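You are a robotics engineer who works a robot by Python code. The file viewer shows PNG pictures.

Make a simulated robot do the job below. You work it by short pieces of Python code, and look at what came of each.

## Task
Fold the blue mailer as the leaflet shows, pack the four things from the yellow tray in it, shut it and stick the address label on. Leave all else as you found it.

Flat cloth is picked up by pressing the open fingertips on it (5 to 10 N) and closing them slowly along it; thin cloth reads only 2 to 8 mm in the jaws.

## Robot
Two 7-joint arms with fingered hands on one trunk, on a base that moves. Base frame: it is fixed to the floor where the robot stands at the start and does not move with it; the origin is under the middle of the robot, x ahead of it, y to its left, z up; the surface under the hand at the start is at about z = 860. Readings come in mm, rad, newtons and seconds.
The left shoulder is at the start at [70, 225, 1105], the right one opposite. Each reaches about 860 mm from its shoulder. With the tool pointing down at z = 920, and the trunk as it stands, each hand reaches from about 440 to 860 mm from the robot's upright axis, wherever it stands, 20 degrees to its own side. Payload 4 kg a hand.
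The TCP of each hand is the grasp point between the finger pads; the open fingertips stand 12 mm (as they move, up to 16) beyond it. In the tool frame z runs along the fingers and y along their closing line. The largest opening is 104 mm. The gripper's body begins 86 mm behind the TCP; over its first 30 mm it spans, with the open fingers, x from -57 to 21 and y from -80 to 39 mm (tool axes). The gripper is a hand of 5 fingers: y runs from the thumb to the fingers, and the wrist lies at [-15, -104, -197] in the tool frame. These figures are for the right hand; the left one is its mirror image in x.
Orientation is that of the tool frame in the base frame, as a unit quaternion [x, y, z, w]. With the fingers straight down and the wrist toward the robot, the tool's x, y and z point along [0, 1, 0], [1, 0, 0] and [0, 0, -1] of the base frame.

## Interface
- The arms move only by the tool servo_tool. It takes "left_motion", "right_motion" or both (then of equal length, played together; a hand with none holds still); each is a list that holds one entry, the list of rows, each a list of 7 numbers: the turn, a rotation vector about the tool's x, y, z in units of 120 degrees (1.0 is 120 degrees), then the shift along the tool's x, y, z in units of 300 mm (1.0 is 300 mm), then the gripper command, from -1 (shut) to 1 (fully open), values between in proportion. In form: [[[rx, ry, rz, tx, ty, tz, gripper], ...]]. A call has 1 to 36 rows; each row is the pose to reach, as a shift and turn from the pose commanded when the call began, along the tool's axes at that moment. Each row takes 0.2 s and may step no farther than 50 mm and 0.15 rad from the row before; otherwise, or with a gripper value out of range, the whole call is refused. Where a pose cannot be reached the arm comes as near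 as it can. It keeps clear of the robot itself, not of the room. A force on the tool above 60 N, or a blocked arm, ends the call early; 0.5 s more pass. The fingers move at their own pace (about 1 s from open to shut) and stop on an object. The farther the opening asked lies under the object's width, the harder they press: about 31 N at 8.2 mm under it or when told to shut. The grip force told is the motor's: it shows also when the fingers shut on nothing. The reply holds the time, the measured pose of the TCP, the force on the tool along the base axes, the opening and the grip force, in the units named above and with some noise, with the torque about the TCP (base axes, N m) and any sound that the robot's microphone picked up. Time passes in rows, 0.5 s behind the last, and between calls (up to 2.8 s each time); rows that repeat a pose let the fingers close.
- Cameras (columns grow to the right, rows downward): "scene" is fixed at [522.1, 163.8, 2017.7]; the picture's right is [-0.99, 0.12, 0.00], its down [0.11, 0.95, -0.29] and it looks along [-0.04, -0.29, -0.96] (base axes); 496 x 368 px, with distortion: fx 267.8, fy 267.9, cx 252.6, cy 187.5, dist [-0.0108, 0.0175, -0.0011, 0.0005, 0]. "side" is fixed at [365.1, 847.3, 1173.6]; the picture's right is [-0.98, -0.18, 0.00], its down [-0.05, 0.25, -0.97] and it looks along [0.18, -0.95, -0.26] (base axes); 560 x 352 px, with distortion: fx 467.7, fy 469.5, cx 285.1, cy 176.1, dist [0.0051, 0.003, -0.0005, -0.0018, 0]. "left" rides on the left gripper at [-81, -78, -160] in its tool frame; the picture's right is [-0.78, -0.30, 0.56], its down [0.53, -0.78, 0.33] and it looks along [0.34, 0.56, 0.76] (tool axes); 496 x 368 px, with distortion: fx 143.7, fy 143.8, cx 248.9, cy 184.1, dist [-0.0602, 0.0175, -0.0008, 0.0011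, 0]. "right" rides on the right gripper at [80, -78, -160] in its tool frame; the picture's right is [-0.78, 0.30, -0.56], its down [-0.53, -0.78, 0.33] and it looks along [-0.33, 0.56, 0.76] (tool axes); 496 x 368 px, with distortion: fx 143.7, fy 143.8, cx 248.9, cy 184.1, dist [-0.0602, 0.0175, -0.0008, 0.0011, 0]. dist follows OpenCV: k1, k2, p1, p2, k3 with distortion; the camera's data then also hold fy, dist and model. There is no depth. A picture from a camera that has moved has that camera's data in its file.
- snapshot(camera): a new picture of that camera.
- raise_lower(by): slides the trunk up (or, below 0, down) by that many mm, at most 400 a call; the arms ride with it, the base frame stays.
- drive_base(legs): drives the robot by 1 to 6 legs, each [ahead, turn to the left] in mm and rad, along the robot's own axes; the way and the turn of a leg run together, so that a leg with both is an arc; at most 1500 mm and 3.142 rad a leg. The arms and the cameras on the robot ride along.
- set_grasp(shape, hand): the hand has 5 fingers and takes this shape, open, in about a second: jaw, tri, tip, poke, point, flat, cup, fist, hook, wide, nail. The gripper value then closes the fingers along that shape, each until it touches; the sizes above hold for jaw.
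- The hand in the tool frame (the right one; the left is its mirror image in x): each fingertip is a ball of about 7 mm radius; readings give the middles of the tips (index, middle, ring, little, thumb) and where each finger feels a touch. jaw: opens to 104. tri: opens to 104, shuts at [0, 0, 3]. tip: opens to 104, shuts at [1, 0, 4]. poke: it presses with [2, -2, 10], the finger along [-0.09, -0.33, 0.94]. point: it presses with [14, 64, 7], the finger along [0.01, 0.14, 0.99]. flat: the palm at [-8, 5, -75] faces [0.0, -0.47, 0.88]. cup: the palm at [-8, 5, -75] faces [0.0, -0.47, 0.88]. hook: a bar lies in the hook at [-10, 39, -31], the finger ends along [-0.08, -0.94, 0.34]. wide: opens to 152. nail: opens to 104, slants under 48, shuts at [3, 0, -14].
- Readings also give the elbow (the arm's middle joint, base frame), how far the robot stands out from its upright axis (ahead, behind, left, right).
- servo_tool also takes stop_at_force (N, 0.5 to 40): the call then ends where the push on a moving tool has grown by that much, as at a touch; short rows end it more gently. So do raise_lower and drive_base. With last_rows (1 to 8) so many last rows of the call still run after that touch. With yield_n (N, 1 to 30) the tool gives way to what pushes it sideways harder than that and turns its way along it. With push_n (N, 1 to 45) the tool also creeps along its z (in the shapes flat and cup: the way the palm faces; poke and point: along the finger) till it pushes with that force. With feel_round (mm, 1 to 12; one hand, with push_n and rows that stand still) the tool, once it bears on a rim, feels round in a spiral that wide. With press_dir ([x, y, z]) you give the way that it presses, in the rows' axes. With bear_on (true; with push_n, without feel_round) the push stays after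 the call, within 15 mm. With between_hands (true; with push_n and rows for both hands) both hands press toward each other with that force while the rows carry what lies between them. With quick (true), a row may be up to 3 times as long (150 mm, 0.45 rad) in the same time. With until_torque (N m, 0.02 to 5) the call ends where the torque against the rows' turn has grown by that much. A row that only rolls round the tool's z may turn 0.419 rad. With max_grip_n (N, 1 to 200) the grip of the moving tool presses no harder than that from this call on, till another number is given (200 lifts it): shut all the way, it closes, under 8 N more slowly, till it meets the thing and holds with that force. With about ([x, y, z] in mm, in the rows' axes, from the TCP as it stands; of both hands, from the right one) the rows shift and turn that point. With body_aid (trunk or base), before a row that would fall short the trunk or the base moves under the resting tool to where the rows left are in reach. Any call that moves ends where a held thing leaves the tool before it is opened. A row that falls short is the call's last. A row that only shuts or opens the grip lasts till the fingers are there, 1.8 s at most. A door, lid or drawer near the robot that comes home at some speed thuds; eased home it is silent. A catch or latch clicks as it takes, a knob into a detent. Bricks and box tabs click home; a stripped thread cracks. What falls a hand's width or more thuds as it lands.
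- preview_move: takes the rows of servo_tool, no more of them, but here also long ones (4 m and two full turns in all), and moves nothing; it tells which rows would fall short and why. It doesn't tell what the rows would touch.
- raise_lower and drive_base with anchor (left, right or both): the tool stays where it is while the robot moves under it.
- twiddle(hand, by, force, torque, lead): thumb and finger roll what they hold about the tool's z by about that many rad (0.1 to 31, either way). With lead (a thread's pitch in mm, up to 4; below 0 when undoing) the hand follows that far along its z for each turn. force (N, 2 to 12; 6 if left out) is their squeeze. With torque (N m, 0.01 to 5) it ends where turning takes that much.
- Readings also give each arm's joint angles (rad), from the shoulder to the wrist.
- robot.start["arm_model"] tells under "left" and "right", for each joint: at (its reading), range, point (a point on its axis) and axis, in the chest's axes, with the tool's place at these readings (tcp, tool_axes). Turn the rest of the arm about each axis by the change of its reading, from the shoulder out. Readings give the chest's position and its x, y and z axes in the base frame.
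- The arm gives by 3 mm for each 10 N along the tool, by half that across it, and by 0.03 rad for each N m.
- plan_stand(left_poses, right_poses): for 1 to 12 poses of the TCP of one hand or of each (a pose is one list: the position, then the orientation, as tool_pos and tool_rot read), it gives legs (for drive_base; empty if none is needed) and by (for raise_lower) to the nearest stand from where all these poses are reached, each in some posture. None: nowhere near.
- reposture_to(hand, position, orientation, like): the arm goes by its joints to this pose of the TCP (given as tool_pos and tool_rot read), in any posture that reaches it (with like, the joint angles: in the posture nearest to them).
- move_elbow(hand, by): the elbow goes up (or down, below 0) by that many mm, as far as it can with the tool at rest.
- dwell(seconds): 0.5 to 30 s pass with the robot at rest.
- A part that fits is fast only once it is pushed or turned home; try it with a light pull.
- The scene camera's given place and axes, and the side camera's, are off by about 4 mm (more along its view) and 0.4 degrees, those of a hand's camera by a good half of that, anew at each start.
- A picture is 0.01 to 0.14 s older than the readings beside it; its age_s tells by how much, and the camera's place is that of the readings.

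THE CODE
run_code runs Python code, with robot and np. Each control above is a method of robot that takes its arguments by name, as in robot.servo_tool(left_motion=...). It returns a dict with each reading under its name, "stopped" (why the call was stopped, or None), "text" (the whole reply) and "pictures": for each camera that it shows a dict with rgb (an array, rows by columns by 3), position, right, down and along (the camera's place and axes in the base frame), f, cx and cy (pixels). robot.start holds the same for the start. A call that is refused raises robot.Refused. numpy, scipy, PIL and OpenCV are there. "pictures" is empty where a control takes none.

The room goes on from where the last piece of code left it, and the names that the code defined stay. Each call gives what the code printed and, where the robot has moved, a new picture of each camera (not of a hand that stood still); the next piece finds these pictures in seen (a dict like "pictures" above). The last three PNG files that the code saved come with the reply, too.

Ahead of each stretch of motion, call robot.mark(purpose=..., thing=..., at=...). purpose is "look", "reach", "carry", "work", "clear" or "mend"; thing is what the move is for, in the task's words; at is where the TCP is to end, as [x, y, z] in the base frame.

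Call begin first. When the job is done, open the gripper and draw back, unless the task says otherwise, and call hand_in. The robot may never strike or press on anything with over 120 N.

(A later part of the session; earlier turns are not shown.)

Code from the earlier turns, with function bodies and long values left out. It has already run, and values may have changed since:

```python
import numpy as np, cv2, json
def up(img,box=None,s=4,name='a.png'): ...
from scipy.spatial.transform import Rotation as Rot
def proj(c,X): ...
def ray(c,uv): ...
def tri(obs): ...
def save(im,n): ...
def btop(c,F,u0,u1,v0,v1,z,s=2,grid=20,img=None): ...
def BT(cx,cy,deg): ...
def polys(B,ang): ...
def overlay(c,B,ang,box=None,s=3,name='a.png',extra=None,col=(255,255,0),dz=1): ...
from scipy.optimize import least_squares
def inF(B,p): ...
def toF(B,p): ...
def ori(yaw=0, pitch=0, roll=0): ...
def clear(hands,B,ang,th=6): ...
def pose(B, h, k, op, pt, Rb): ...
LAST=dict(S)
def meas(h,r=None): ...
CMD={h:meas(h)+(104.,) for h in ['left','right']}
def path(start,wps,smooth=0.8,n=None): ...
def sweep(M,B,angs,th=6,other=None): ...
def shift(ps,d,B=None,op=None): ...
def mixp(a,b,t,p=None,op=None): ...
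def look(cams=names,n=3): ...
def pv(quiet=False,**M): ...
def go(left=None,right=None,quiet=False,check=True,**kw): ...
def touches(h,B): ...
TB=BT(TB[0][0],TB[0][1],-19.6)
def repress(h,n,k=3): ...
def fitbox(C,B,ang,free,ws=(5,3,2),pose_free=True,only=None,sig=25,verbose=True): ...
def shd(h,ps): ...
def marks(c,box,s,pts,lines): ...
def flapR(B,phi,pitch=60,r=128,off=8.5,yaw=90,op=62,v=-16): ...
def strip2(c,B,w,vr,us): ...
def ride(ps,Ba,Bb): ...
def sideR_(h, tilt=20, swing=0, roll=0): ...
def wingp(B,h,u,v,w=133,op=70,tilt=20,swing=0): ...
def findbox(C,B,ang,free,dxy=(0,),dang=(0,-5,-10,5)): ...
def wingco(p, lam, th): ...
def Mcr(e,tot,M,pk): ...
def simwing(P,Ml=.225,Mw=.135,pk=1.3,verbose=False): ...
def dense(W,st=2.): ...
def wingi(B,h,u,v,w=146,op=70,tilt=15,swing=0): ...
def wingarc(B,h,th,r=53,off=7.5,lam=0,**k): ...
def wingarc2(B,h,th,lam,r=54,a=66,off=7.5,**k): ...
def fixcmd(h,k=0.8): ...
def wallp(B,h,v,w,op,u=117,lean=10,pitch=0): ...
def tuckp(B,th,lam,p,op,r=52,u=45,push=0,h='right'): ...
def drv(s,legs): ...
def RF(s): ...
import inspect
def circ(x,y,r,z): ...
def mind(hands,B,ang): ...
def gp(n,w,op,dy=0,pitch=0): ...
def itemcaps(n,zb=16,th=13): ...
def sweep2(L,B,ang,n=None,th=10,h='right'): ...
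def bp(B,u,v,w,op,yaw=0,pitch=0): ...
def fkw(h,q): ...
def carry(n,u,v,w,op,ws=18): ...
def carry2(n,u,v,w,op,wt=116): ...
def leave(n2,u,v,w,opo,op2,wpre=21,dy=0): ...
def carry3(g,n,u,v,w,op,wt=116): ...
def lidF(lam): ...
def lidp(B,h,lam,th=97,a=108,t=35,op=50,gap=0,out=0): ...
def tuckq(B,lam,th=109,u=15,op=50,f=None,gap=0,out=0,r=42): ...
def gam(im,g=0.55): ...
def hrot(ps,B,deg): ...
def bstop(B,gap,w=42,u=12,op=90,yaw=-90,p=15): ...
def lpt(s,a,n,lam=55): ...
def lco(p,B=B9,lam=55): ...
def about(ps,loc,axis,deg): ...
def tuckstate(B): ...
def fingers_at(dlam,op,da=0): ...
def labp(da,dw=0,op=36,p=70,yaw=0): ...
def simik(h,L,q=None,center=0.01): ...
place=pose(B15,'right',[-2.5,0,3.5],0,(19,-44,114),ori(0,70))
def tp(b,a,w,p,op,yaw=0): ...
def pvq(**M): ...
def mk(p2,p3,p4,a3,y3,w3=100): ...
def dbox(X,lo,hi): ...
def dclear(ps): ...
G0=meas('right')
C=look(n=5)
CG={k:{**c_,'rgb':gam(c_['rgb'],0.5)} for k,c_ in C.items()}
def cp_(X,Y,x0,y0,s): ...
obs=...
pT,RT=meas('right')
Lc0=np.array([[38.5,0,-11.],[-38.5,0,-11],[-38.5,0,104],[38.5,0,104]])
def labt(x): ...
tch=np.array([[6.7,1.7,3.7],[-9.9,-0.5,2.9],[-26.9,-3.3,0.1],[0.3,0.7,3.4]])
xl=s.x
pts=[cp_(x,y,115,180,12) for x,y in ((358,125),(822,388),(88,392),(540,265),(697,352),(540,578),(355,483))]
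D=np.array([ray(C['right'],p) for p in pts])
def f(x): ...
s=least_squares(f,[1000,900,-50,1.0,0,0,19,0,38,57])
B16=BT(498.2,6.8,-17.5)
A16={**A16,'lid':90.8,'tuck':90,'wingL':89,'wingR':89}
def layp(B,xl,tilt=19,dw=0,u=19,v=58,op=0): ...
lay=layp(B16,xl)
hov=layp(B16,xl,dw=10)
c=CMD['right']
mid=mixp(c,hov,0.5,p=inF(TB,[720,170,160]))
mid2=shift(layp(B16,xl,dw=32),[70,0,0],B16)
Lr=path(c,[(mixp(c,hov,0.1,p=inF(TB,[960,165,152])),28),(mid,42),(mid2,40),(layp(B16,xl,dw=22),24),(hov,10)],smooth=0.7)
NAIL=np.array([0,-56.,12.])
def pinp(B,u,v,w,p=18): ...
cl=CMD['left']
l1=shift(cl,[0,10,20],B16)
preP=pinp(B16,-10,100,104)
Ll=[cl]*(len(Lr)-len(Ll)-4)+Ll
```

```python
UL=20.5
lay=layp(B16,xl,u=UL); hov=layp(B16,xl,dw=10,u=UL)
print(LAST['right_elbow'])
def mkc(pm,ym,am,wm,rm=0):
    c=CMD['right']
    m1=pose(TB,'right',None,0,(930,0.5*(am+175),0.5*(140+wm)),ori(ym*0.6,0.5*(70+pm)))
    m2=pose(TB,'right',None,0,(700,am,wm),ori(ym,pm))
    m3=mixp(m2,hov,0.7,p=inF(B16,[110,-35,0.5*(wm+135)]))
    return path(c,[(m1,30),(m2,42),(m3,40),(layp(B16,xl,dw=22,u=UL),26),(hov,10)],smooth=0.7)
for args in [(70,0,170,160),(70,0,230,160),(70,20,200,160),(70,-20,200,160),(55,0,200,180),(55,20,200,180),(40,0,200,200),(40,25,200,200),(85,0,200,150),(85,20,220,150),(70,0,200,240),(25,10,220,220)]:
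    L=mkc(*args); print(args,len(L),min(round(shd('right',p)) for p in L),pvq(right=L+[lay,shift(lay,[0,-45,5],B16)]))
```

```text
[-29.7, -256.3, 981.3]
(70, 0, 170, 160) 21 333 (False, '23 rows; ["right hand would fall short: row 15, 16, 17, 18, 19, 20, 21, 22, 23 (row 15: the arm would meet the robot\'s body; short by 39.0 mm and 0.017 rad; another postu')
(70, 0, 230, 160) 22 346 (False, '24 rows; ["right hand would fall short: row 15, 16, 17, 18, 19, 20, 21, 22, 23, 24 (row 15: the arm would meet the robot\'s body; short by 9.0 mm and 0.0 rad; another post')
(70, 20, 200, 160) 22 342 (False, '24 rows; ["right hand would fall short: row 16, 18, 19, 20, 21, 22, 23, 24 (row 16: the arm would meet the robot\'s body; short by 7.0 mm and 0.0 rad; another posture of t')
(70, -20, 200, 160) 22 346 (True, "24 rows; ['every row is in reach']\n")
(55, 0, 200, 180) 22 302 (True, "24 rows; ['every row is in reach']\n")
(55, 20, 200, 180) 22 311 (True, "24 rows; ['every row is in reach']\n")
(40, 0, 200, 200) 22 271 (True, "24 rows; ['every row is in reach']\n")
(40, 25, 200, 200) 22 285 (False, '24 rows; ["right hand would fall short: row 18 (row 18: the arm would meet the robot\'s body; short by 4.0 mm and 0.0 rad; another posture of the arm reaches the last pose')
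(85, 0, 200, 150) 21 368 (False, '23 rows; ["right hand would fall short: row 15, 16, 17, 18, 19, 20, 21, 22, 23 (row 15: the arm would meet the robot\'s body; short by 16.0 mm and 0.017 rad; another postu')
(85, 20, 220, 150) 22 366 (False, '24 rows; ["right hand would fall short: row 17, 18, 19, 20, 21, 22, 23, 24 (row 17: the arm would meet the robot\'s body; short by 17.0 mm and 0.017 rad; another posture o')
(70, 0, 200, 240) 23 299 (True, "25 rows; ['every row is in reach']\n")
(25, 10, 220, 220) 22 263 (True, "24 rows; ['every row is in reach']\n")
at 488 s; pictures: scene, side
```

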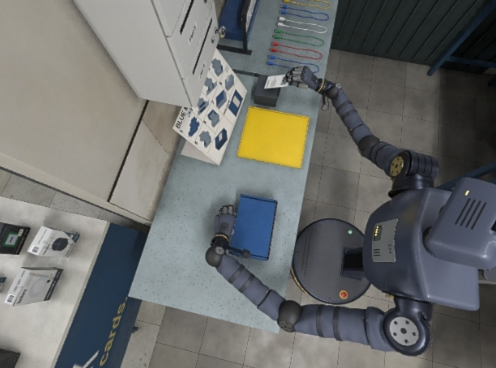

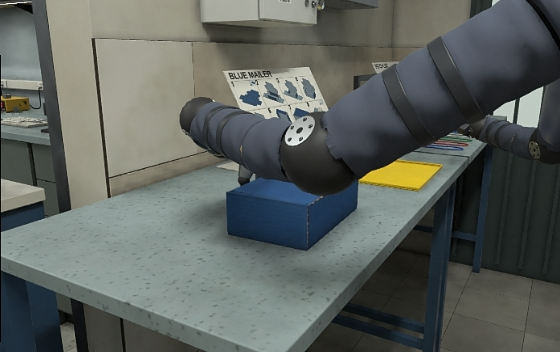

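```python
for args in [(58,-10,200,185),(55,-15,200,180),(60,-5,200,180),(60,-15,190,175)]:
    L=mkc(*args); print(args,len(L),pvq(right=L+[lay,shift(lay,[0,-45,5],B16),shift(lay,[60,-70,25],B16)]))
Lr=mkc(58,-10,200,185); print(min(toF(TB,labt(xl)@p[1].T+p[0])[:,2].min() for p in Lr), max(toF(TB,labt(xl)@p[1].T+p[0])[:,1].max() for p in Lr))
fixcmd('left',0.9); cl=CMD['left']; l1=shift(cl,[0,9,10],B16); preP=pinp(B16,-10,104,104)
Ll=path(cl,[(l1,8),(pinp(B16,-30,106,80),20),(preP,14)],smooth=0.6); Ll=[cl]*(len(Lr)-len(Ll)-4)+Ll
if pv(left=Ll,right=Lr):
    robot.mark(purpose='carry',thing='address label to the lid',at=lay[0].tolist())
    r=go(left=Ll,right=Lr)
    C=look(n=5); CG={k:{**c_,'rgb':gam(c_['rgb'],0.6)} for k,c_ in C.items()}
    B17,A17=fitbox({k:C[k] for k in ('scene','side')},B16,A16,['lid'],ws=(3,2))
    pT,RT=meas('right'); LW=labt(xl)@RT.T+pT; print(toF(B17,LW)); touches('right',B17); print(LAST['right_elbow'])
    overlay(CG['scene'],None,None,(220,185,300,270),10,'c.png',extra=[LW,polys(B17,A16)['lid']]); overlay(CG['left'],None,None,None,2,'a.png',extra=[LW,polys(B17,A16)['lid']]); overlay(CG['right'],None,None,(100,120,330,300),4,'b.png',extra=[LW,polys(B17,A16)['lid']])
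```

```text
(58, -10, 200, 185) 22 (True, "25 rows; ['every row is in reach']\n")
(55, -15, 200, 180) 22 (True, "25 rows; ['every row is in reach']\n")
(60, -5, 200, 180) 22 (True, "25 rows; ['every row is in reach']\n")
(60, -15, 190, 175) 22 (True, "25 rows; ['every row is in reach']\n")
89.0 292.13469037271653
22 rows; ['every row is in reach']
t 492.8 stopped: None
  left pos [585.3 -59.7 993.3] err [-0.2  2.5  0.6] 0.1deg F [-0.7, 1.1, 0.1] T [-0.01, -0.01, 0.02] w 91.9 gf 0.1 q [ 1.07  0.16 -0.77  0.98  1.57 -1.28 -1.06]
  right pos [454.3   7.1 978.7] err [-0.1  2.9 -3. ] 0.2deg F [-0.4, -0.1, 0.5] T [-0.01, 0.01, -0.04] w 0.0 gf 9.8 q [-0.01  0.28 -0.9   1.92  1.37  0.82 -1.55]
  > right_touch: [[7.0, 0.8, 3.8], [-10.3, -0.6, 3.4], [-27.4, -3.1, -1.1], -, [-0.2, -0.1, 3.3]]
  > left joints allow a turn about the tool's z of: [0.524, -3.142]
  > right joints allow a turn about the tool's z of: [1.047, -1.571]
{'scene': 299, 'side': 283} pose [497.6   7.3 -17.6] {'lid': 91.0} med 0.79
[[-20.32 -51.12 123.43]
 [ 56.68 -50.84 123.59]
 [ 56.37  57.77  85.77]
 [-20.63  57.49  85.62]]
right touch in box: [[6.2, -37.8, 117.4], [23.5, -37.6, 118.5], [40.8, -41.6, 119.7], None, [13.4, -38.1, 117.7]]
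right tips in box: [[5.6, -37.0, 122.0], [23.0, -35.5, 123.7], [41.0, -39.6, 124.7], [54.4, -48.6, 129.7], [12.9, -39.3, 111.8]]
[-19.8, -131.3, 919.8]
at 493 s; pictures: scene, right, left, side, c.png, a.png, b.png
```

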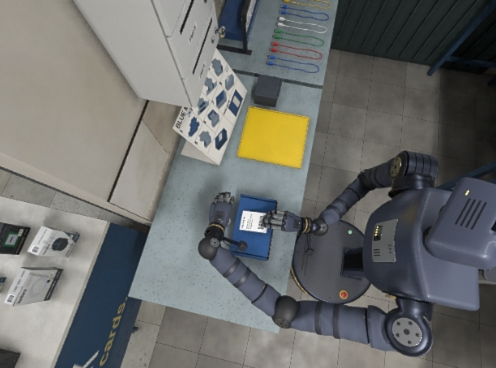

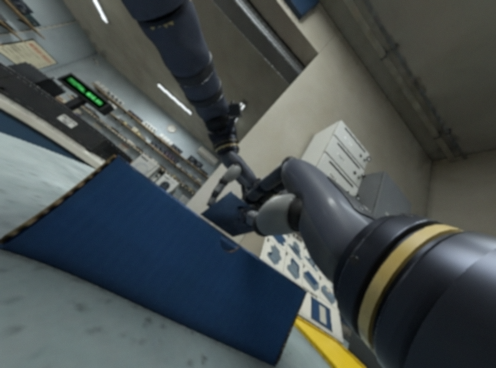

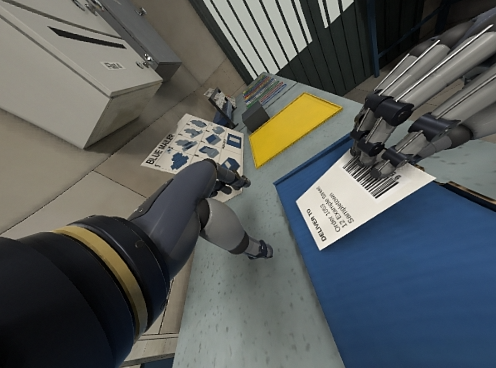

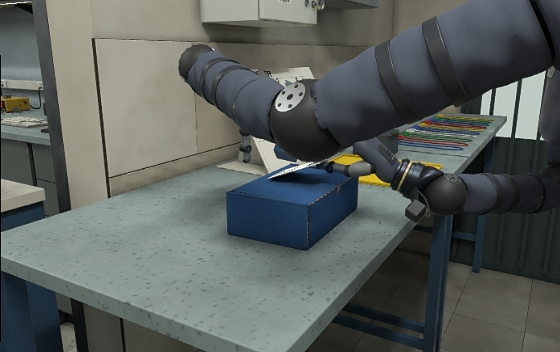

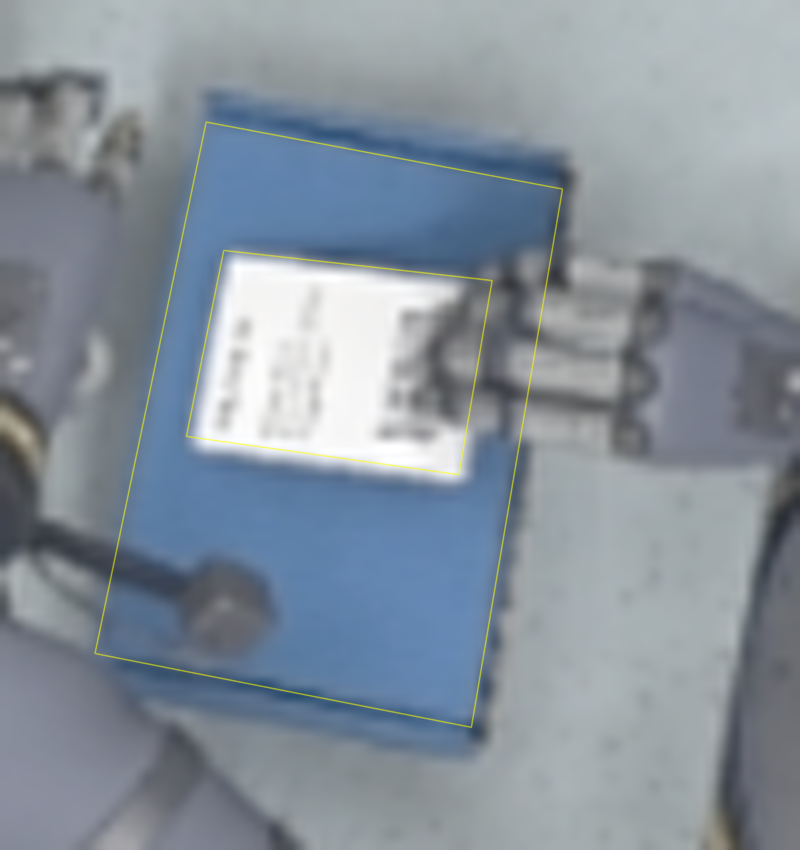

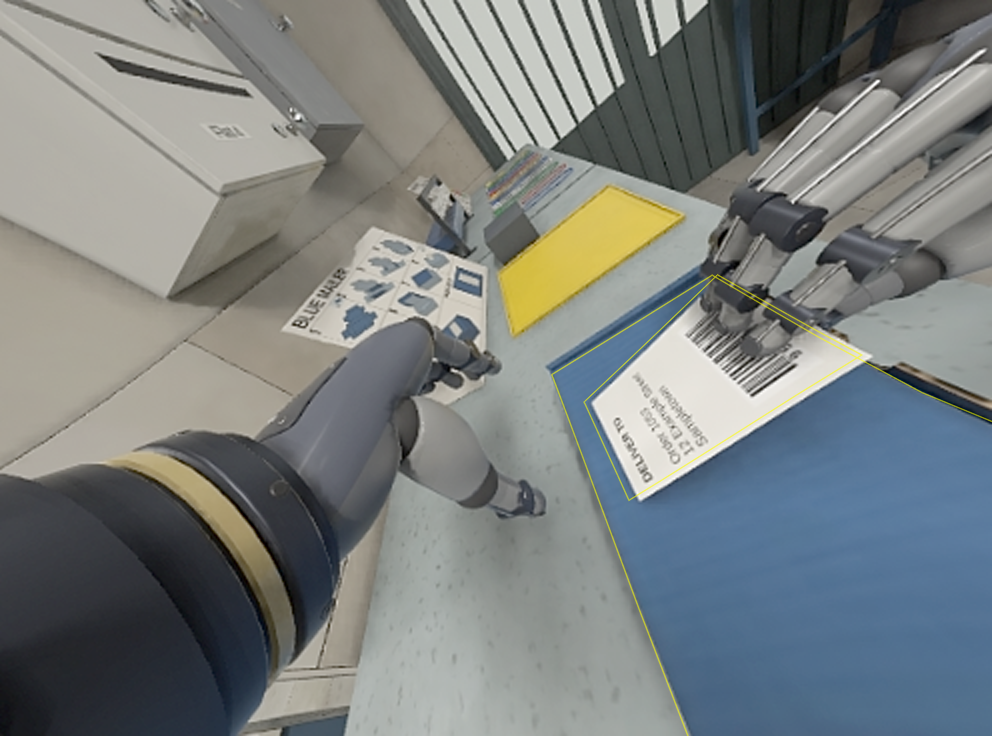

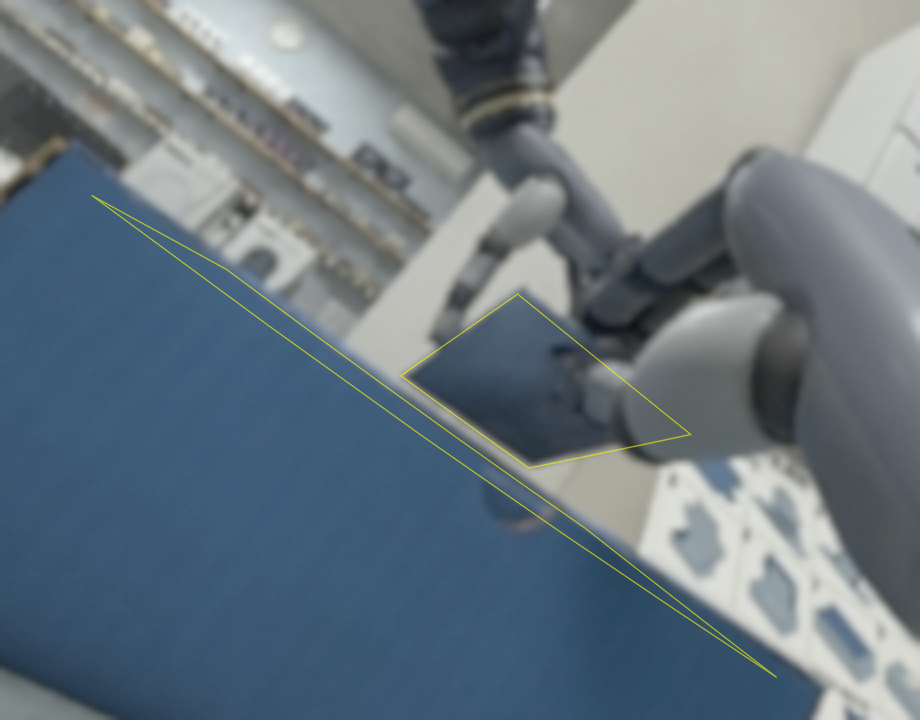

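```python
Fb=(B17[0]*[1,1,0],B17[1][:,0],B17[1][:,1])
ims=[btop(CG[k],Fb,-130,130,-90,95,z,s=3.4,grid=10) for k,z in (('scene',939),('left',939))]
save(np.concatenate(ims,1),'a.png')
up(CG['side']['rgb'],(220,135,370,215),7,'b.png'); up(CG['left']['rgb'],(270,130,450,260),6,'c.png')
```

```text
at 493 s; pictures: a.png, b.png, c.png
```

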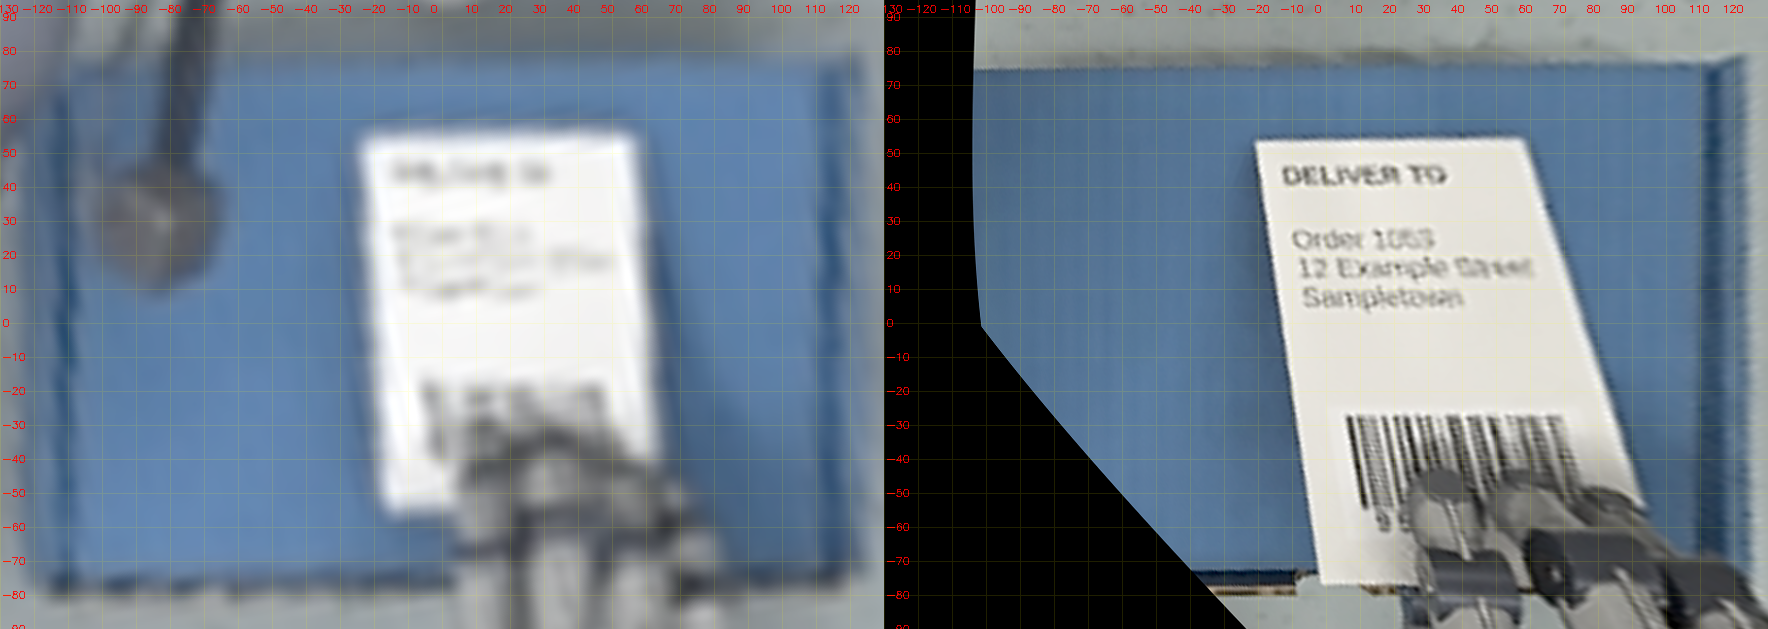

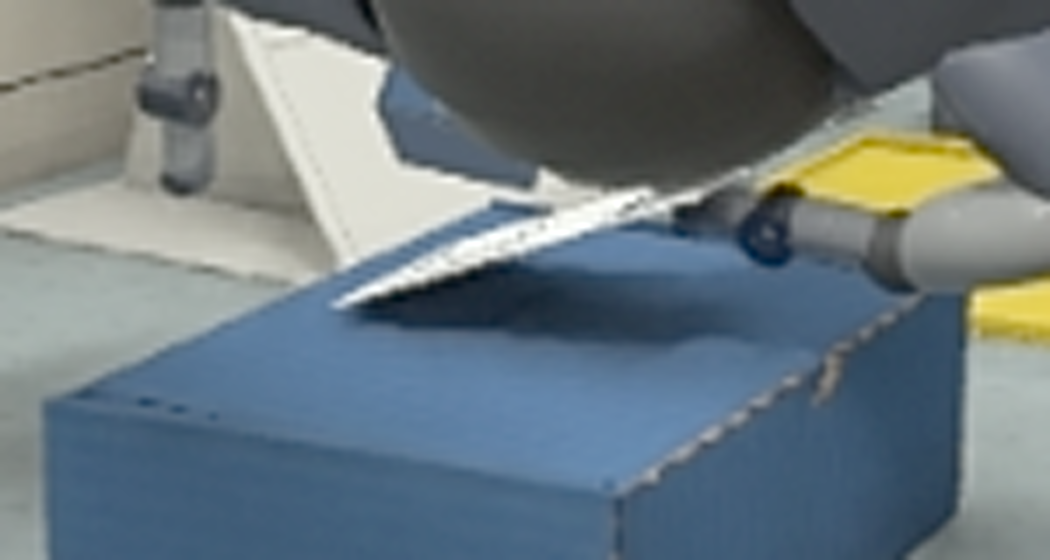

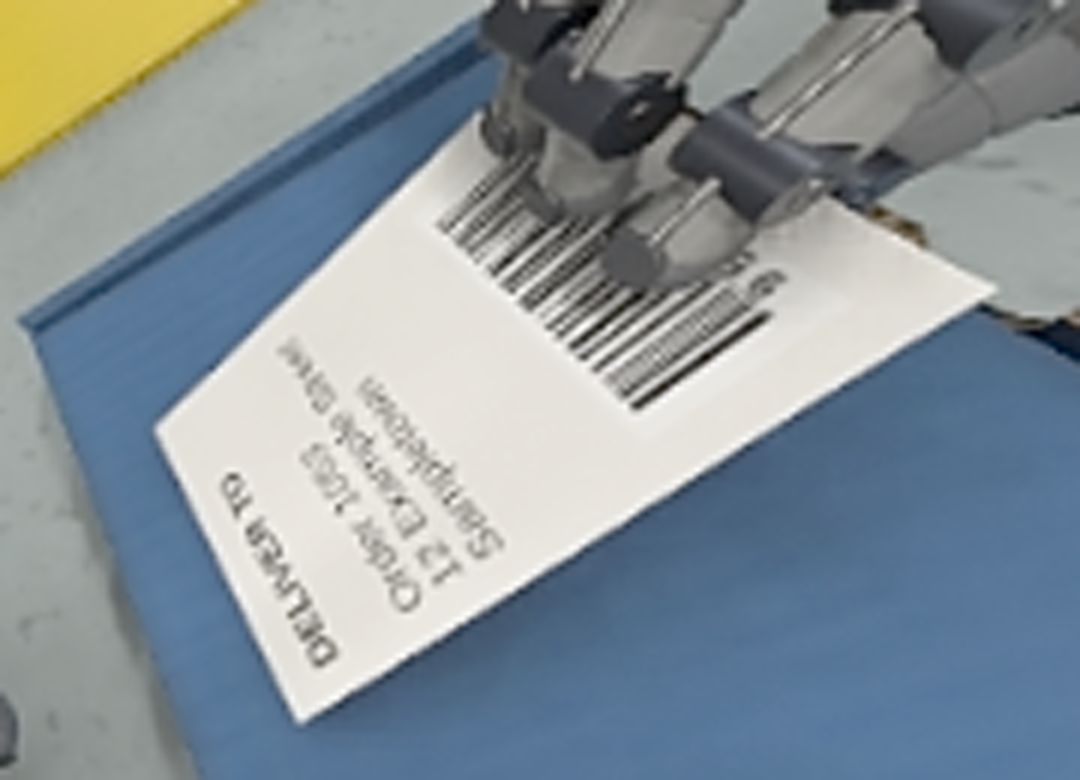

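```python
B17=BT(*inF(B17,[1.5,0.5,0])[:2],-17.6)
c=CMD['right']; R1=[shift(c,d,B17) for d in ([3,1.5,-1],[5.5,3,-3],[5.8,3.2,-5],[5.8,3.2,-6.3])]
fixcmd('left',0.9); cl=CMD['left']
Ll=path(cl,[(pinp(B17,16,58,100),14),(pinp(B17,20.5,48,89),7)],smooth=0.6)
robot.mark(purpose='work',thing='stick the address label on (pin its far end)',at=pinp(B17,20.5,48,83)[0].tolist())
print(clear({'left':pinp(B17,20.5,48,82),'right':R1[-1]},B17,A16,15))
r=go(left=Ll,right=R1,quiet=True)
r=go(left=[pinp(B17,20.5,48,w) for w in (87,85,83,81,79,77)],stop_at_force=4); touches('left',B17); touches('right',B17)
C=look(n=4); CG={k:{**c_,'rgb':gam(c_['rgb'],0.6)} for k,c_ in C.items()}
ims=[btop(CG[k],Fb,-130,130,-90,95,z,s=3.4,grid=10) for k,z in (('scene',939),('left',939))]
save(np.concatenate(ims,1),'a.png'); up(CG['side']['rgb'],(220,135,370,215),7,'b.png')
```

```text
['l.t2-lid 7', 'r.t0-front 9', 'r.t1-lid 12', 'r.t1-tuck 12']
t 496.5 stopped: stopped in row 5 (left hand): the force on the tool changed by as much as was asked; the commanded pose now lies on the row's line, as far along as the tool got
  left pos [522.  -77.4 971. ] err [0. 0. 0.] 0.0deg F [0.8, -0.6, 0.8] T [0.03, -0.01, -0.01] w 91.9 gf 0.1 q [ 0.94  0.18 -0.82  1.24  1.48 -1.2  -0.9 ]
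  right pos [455.8   0.2 973. ] err [ 0.1  2.5 -2.4] 0.2deg F [0.2, 0.1, -1.0] T [-0.05, -0.02, 0.02] w 0.0 gf 10.2 q [-0.01  0.3  -0.9   1.91  1.36  0.82 -1.52]
  > left_touch: [-, -, -, -, [-2.4, -59.7, 10.1]]
  > right_touch: [[4.5, 1.1, 4.2], [-10.0, -0.9, 2.9], [-27.3, -2.7, -0.8], -, [-1.0, 0.4, 2.8]]
  > left joints allow a turn about the tool's z of: [1.047, -3.491]
  > stopped in row 5 (left hand): the force on the tool changed by as much as was asked; the commanded pose now lies on the row's line, as far along as the tool got
left touch in box: [None, None, None, None, [18.1, 46.3, 83.0]]
left tips in box: [[117.8, 43.1, 119.6], [123.2, 58.6, 123.0], [122.9, 75.4, 127.3], [116.4, 91.1, 142.0], [21.9, 50.1, 92.1]]
right touch in box: [[13.2, -34.1, 112.2], [27.9, -35.1, 112.7], [45.3, -38.2, 114.3], None, [18.8, -35.4, 112.7]]
right tips in box: [[11.9, -33.5, 116.1], [27.6, -32.5, 118.0], [44.4, -35.9, 118.7], [59.0, -45.6, 124.0], [19.1, -37.4, 106.7]]
at 496 s; pictures: scene, right, left, side, a.png, b.png
```

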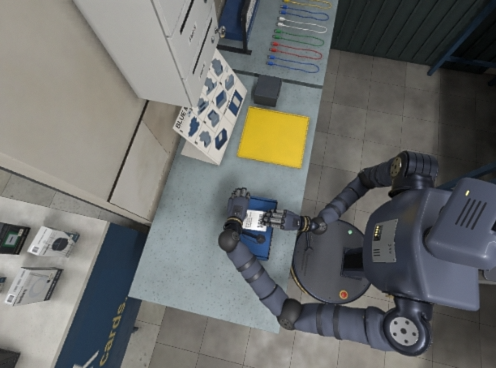

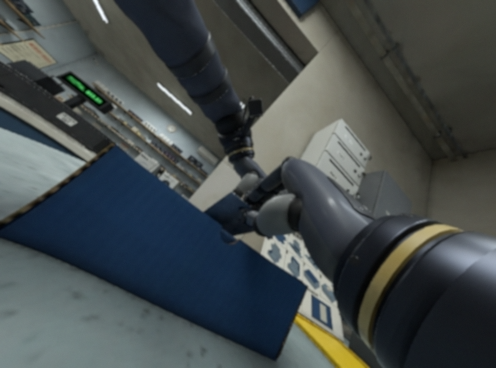

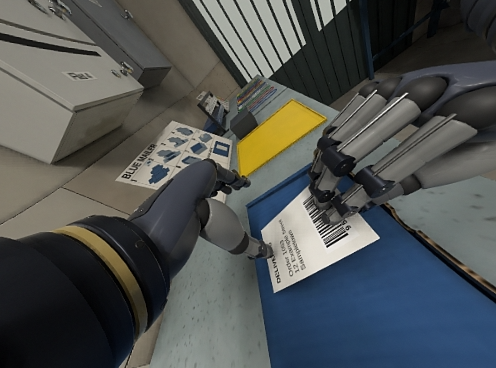

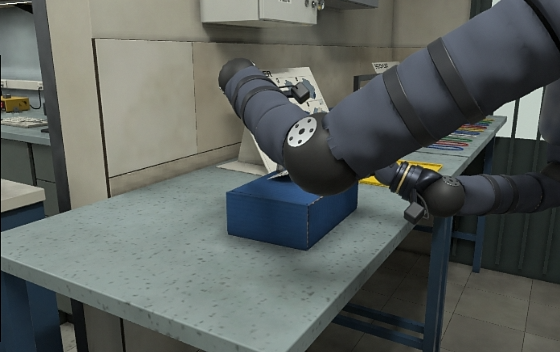

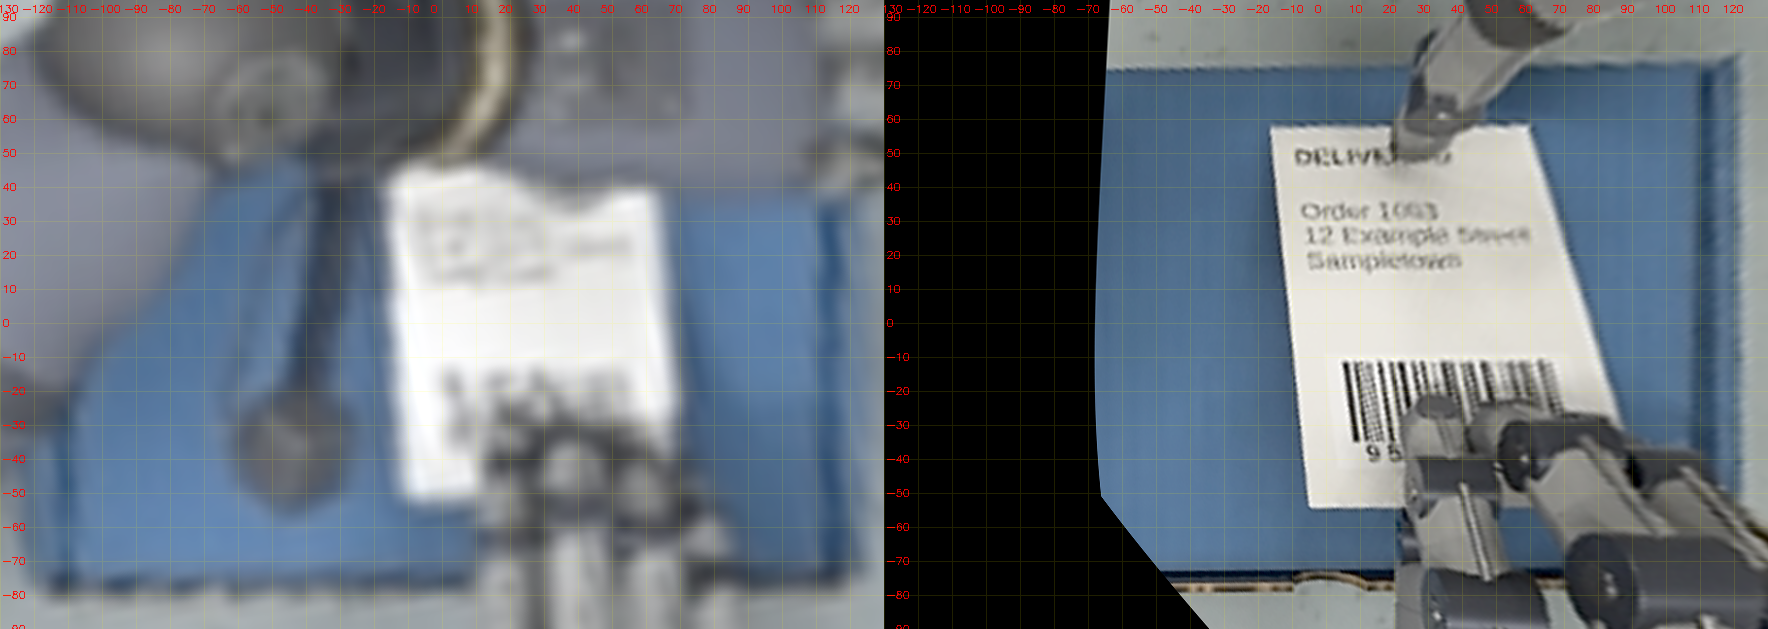

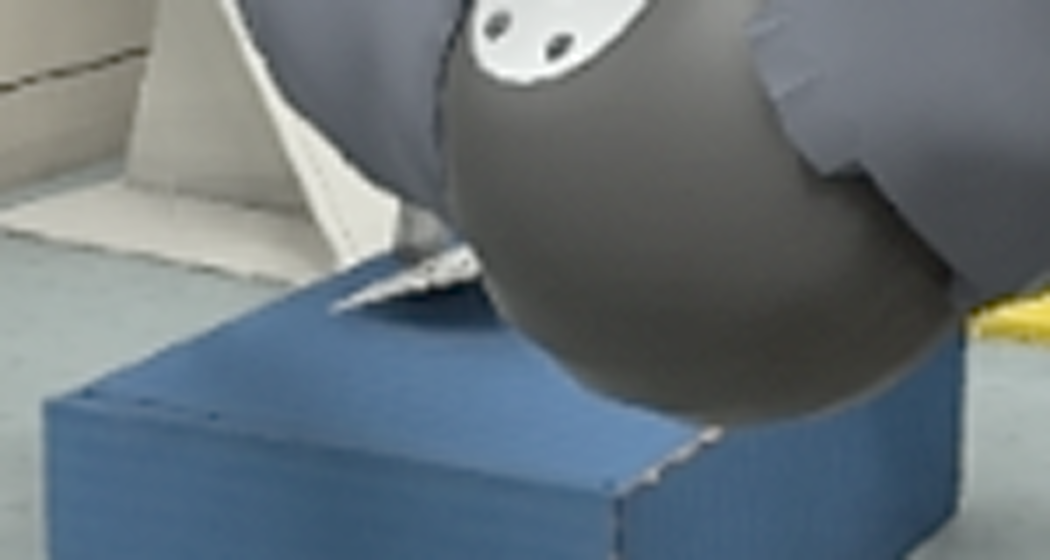

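```python
r=repress('left',4,3); print(LAST['left_force'],LAST.get('left_still pressing with'))
c=CMD['right']
W=[shift(c,[0,0,2],B17,op=9),shift(c,[0,-2,3],B17,op=9)]+[shift(c,[0,-d,3],B17,op=9) for d in (7,13,19,25,32,40)]
W+=path(W[-1],[(shift(c,[25,-62,16],B17,op=25),14),(shift(c,[110,-80,40],B17,op=70),26)],smooth=0.6)
sweep2(W,B17,A16,None,6)
robot.mark(purpose='clear',thing='address label (let go of its near end)',at=W[-1][0].tolist())
r=go(right=W); touches('left',B17)
C=look(n=4); CG={k:{**c_,'rgb':gam(c_['rgb'],0.6)} for k,c_ in C.items()}
Fb=(B17[0]*[1,1,0],B17[1][:,0],B17[1][:,1])
ims=[btop(CG[k],Fb,-130,130,-90,95,z,s=3.4,grid=10) for k,z in (('scene',938.5),('left',938.5))]
save(np.concatenate(ims,1),'a.png'); up(CG['side']['rgb'],(220,135,370,215),7,'b.png')
```

```text
[1.8, 0.0, 5.2] 4
t 501.3 stopped: None
  left pos [521.6 -77.  966.5] err [-0.5  0.7 -2.7] 0.2deg F [-0.6, -1.2, 3.2] T [0.2, -0.02, 0.03] w 94.2 gf 0.0 q [ 0.94  0.18 -0.82  1.24  1.48 -1.19 -0.91]
  right pos [ 346.5  -80.1 1013.3] err [ 0.3  2.8 -2.1] 0.3deg F [0.7, -0.3, -0.5] T [0.04, 0.0, -0.01] w 68.0 gf 0.0 q [-0.27  0.69 -0.78  2.3   1.39  0.89 -1.45]
  > left_still pressing with: 4
  > left_touch: [-, -, -, -, [-3.9, -60.2, 9.8]]
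  > right joints allow a turn about the tool's z of: [1.745, -1.047]
left touch in box: [None, None, None, None, [17.2, 44.2, 78.8]]
left tips in box: [[119.4, 42.5, 116.2], [122.9, 58.2, 118.4], [122.6, 75.0, 122.7], [116.1, 90.6, 137.4], [22.7, 47.7, 87.9]]
at 501 s; pictures: scene, right, left, side, a.png, b.png
```

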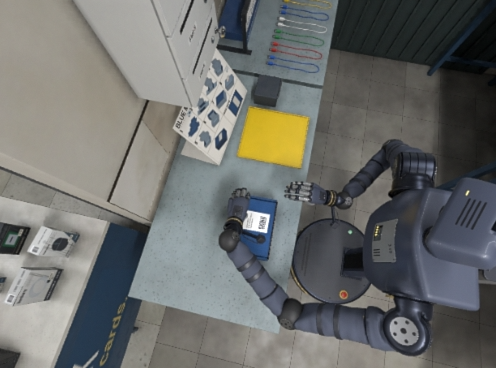

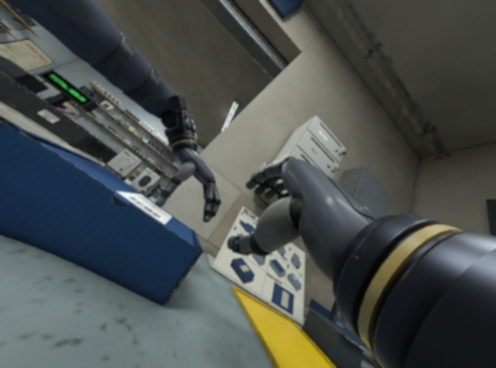

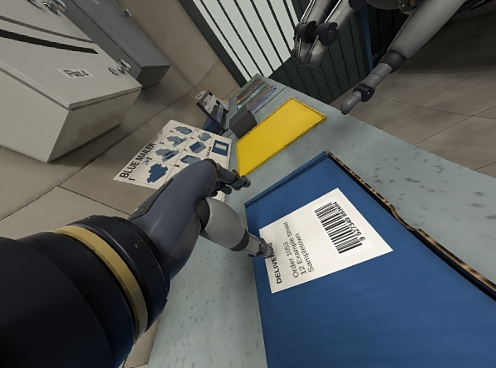

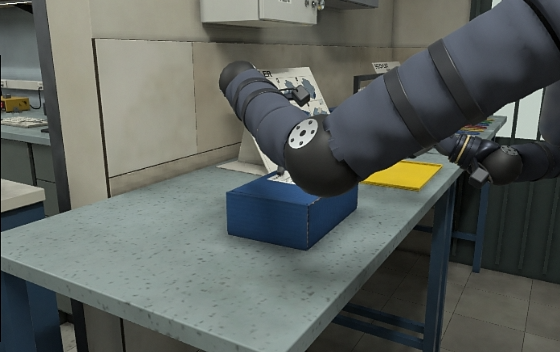

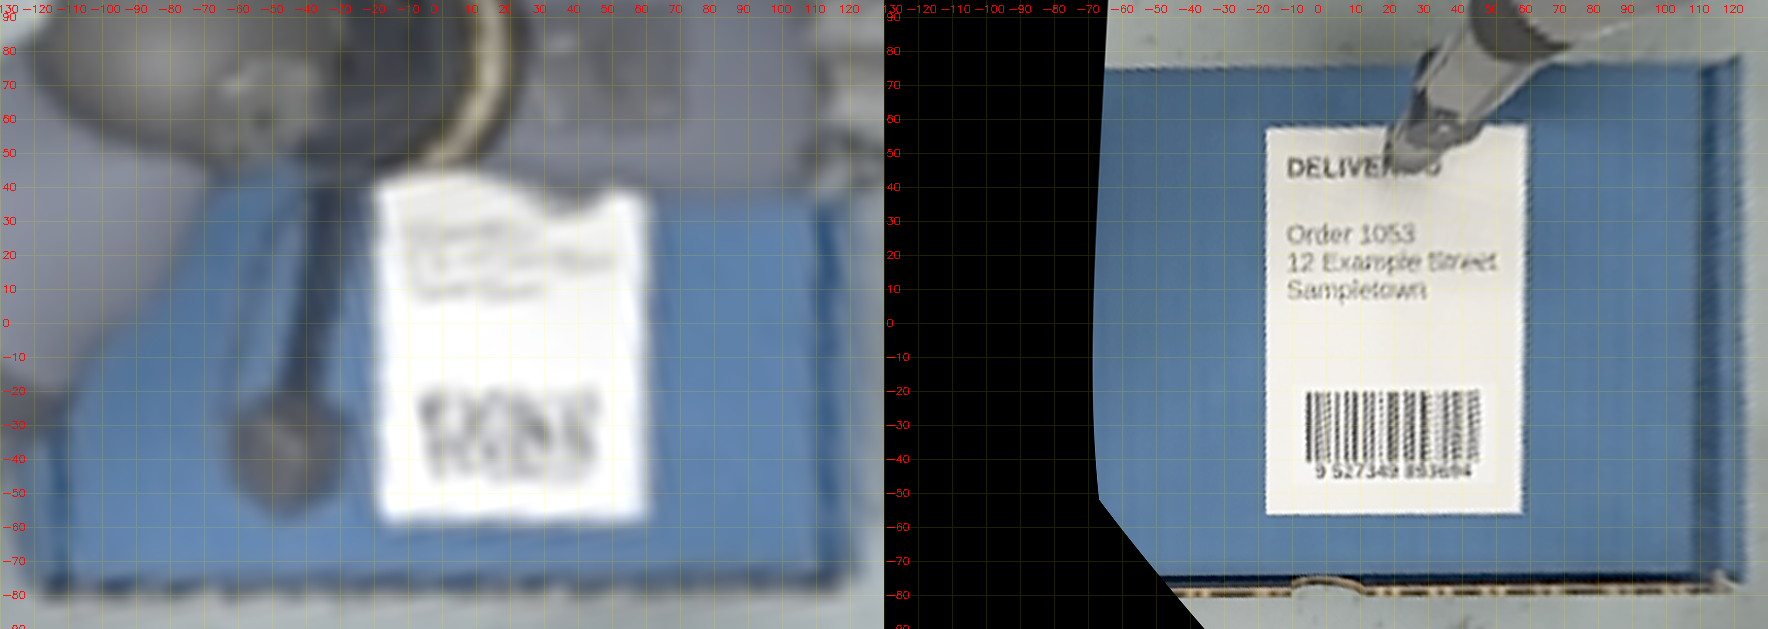

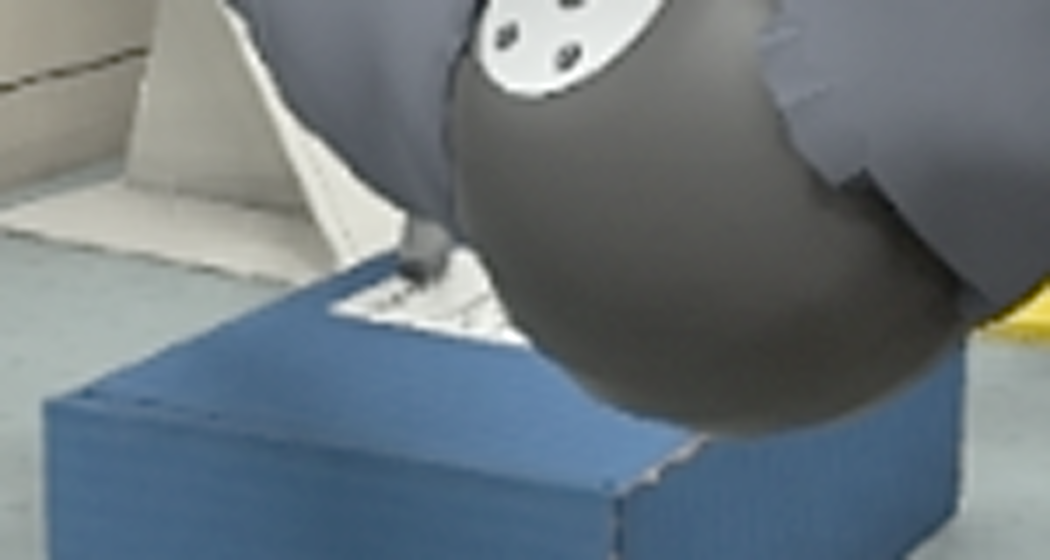

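```python
def wipe(pts,N,step=9,hold0=0,hold1=0):
    p,R=meas('left'); t=toF(B17,p+R@np.array([-3.9,-60.2,9.8])); P=[t[:2]]+[np.array(q,float) for q in pts]; out=[]
    for a,b in zip(P,P[1:]):
        n=max(1,int(np.ceil(np.linalg.norm(b-a)/step))); out+=[a+(b-a)*(i+1)/n for i in range(n)]
    out=[P[0]]*hold0+out+[out[-1]]*hold1
    c=CMD['left']; L=[shift(c,[q[0]-t[0],q[1]-t[1],0],B17) for q in out]
    for ps in L[::3]:
        x=[k for k in clear({'left':ps,'right':CMD['right']},B17,A16,10) if 'HANDS' in k]
        if x: print(x)
    d=c[1].T@np.array([0,0,-1.])
    return go(left=L,push_n=N,press_dir=d.tolist(),bear_on=True)
robot.mark(purpose='work',thing='rub the address label on',at=(meas('left')[0]+B17[1]@np.array([3,-90,0])).tolist())
r=wipe([(21,0)],10,step=8,hold0=4,hold1=3); touches('left',B17)
C=look(n=4); CG={k:{**c_,'rgb':gam(c_['rgb'],0.6)} for k,c_ in C.items()}
ims=[btop(CG[k],Fb,-130,130,-90,95,z,s=3.4,grid=10) for k,z in (('scene',938.5),('left',938.5))]
save(np.concatenate(ims,1),'a.png')
```

```text
t 504.4 stopped: None
  left pos [478.9 -67.4 965.7] err [0.5 0.4 2.5] 0.6deg F [2.6, 0.0, 8.5] T [0.52, -0.14, -0.12] w 91.8 gf 0.1 q [ 0.86  0.24 -0.84  1.45  1.42 -1.17 -0.78]
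  right pos [ 346.3  -79.7 1013.5] err [ 0.1  3.2 -1.9] 0.2deg F [0.3, 1.0, 0.6] T [0.0, 0.02, 0.02] w 69.0 gf 0.1 q [-0.27  0.69 -0.78  2.3   1.39  0.89 -1.45]
  > left_mean force: [2.72, -0.41, 9.68]
  > left_still pressing with: 10
  > left_touch: [-, -, -, -, [-4.9, -59.7, 8.7]]
  > right_mean force: [0.03, 0.15, -0.02]
  > left joints allow a turn about the tool's z of: [2.269, -2.269]
left touch in box: [None, None, None, None, [20.9, -0.0, 79.5]]
left tips in box: [[123.2, -1.4, 115.0], [126.8, 14.3, 117.3], [126.6, 31.1, 121.7], [120.3, 46.7, 136.5], [25.6, 2.4, 86.4]]
at 504 s; pictures: scene, left, side, a.png
```

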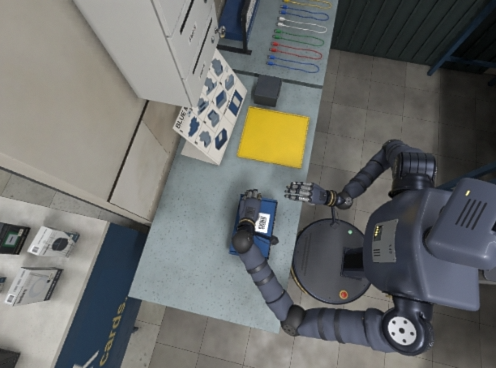

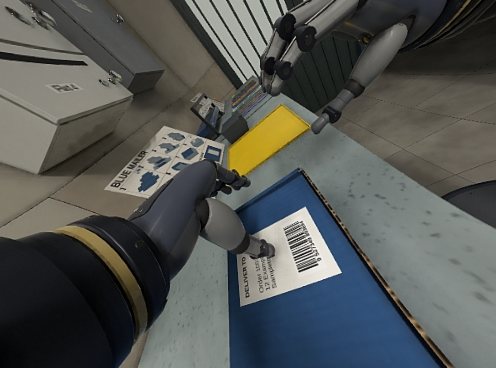

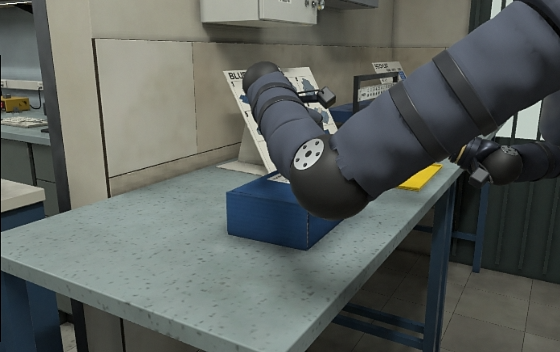

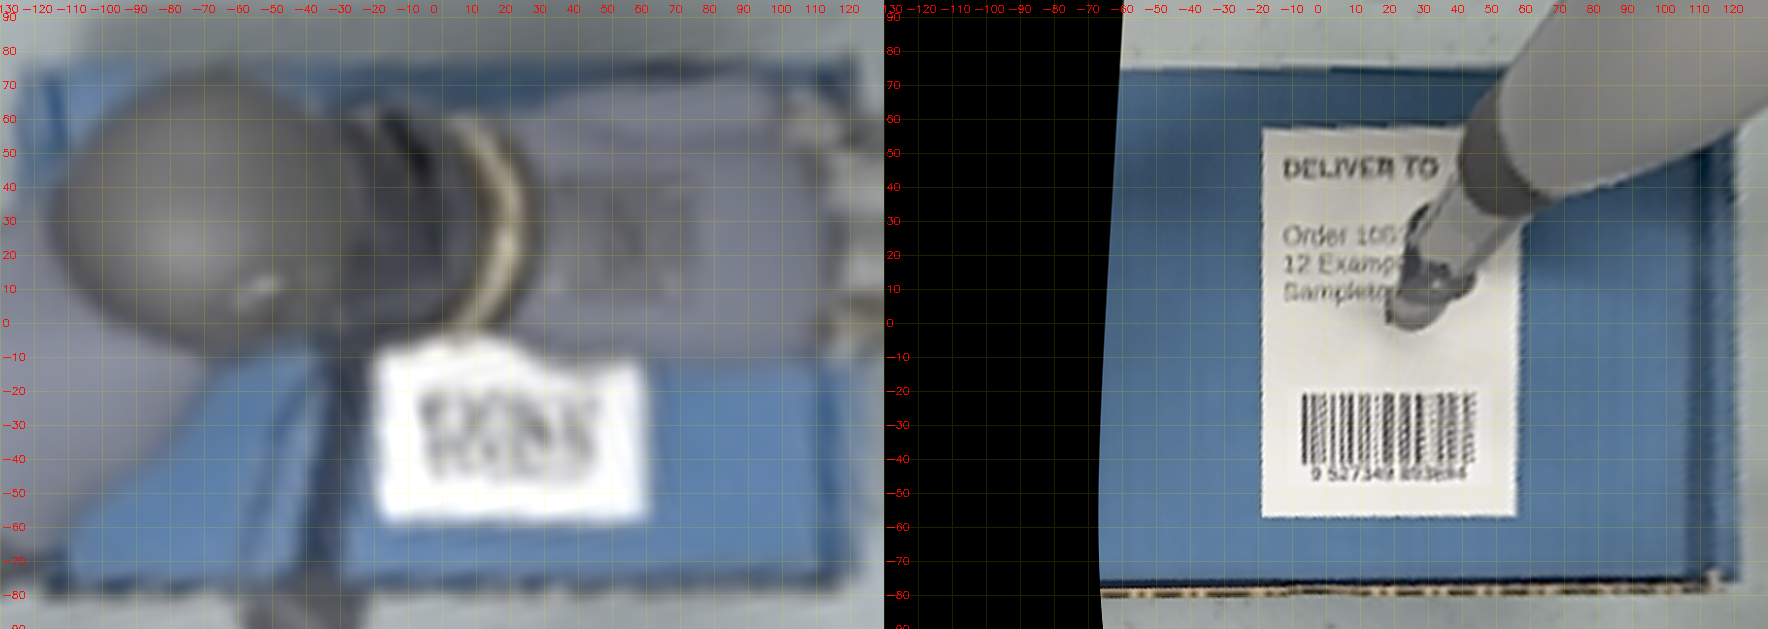

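```python
r=wipe([(21,-44),(-5,-44),(-5,46),(47,46),(47,-44),(24,-44)],10,step=11.5,hold1=1); touches('left',B17)
C=look(n=4); CG={k:{**c_,'rgb':gam(c_['rgb'],0.6)} for k,c_ in C.items()}
ims=[btop(CG[k],Fb,-130,130,-90,95,z,s=3.4,grid=10) for k,z in (('scene',938.5),('left',938.5))]
save(np.concatenate(ims,1),'a.png')
```

```text
t 511.1 stopped: None
  left pos [432.1 -59.6 963.5] err [-0.3 -0.2  2.8] 0.1deg F [-2.5, -3.6, 10.5] T [0.38, -0.09, 0.04] w 92.1 gf 0.0 q [ 0.78  0.28 -0.86  1.64  1.34 -1.15 -0.65]
  right pos [ 346.   -80.4 1014.4] err [-0.2  2.5 -1. ] 0.1deg F [0.2, 0.4, 1.0] T [-0.01, -0.01, 0.02] w 69.0 gf 0.0 q [-0.27  0.69 -0.78  2.3   1.39  0.89 -1.45]
  > left_still pressing with: 10
  > left_touch: [-, -, -, -, [-3.7, -54.3, 11.0]]
  > left joints allow a turn about the tool's z of: [2.618, -1.92]
left touch in box: [None, None, None, None, [33.7, -46.1, 76.4]]
left tips in box: [[130.6, -49.1, 112.5], [133.4, -32.4, 115.4], [133.1, -15.6, 119.7], [126.7, 0.0, 134.4], [37.7, -45.8, 84.6]]
at 511 s; pictures: scene, left, side, a.png
```

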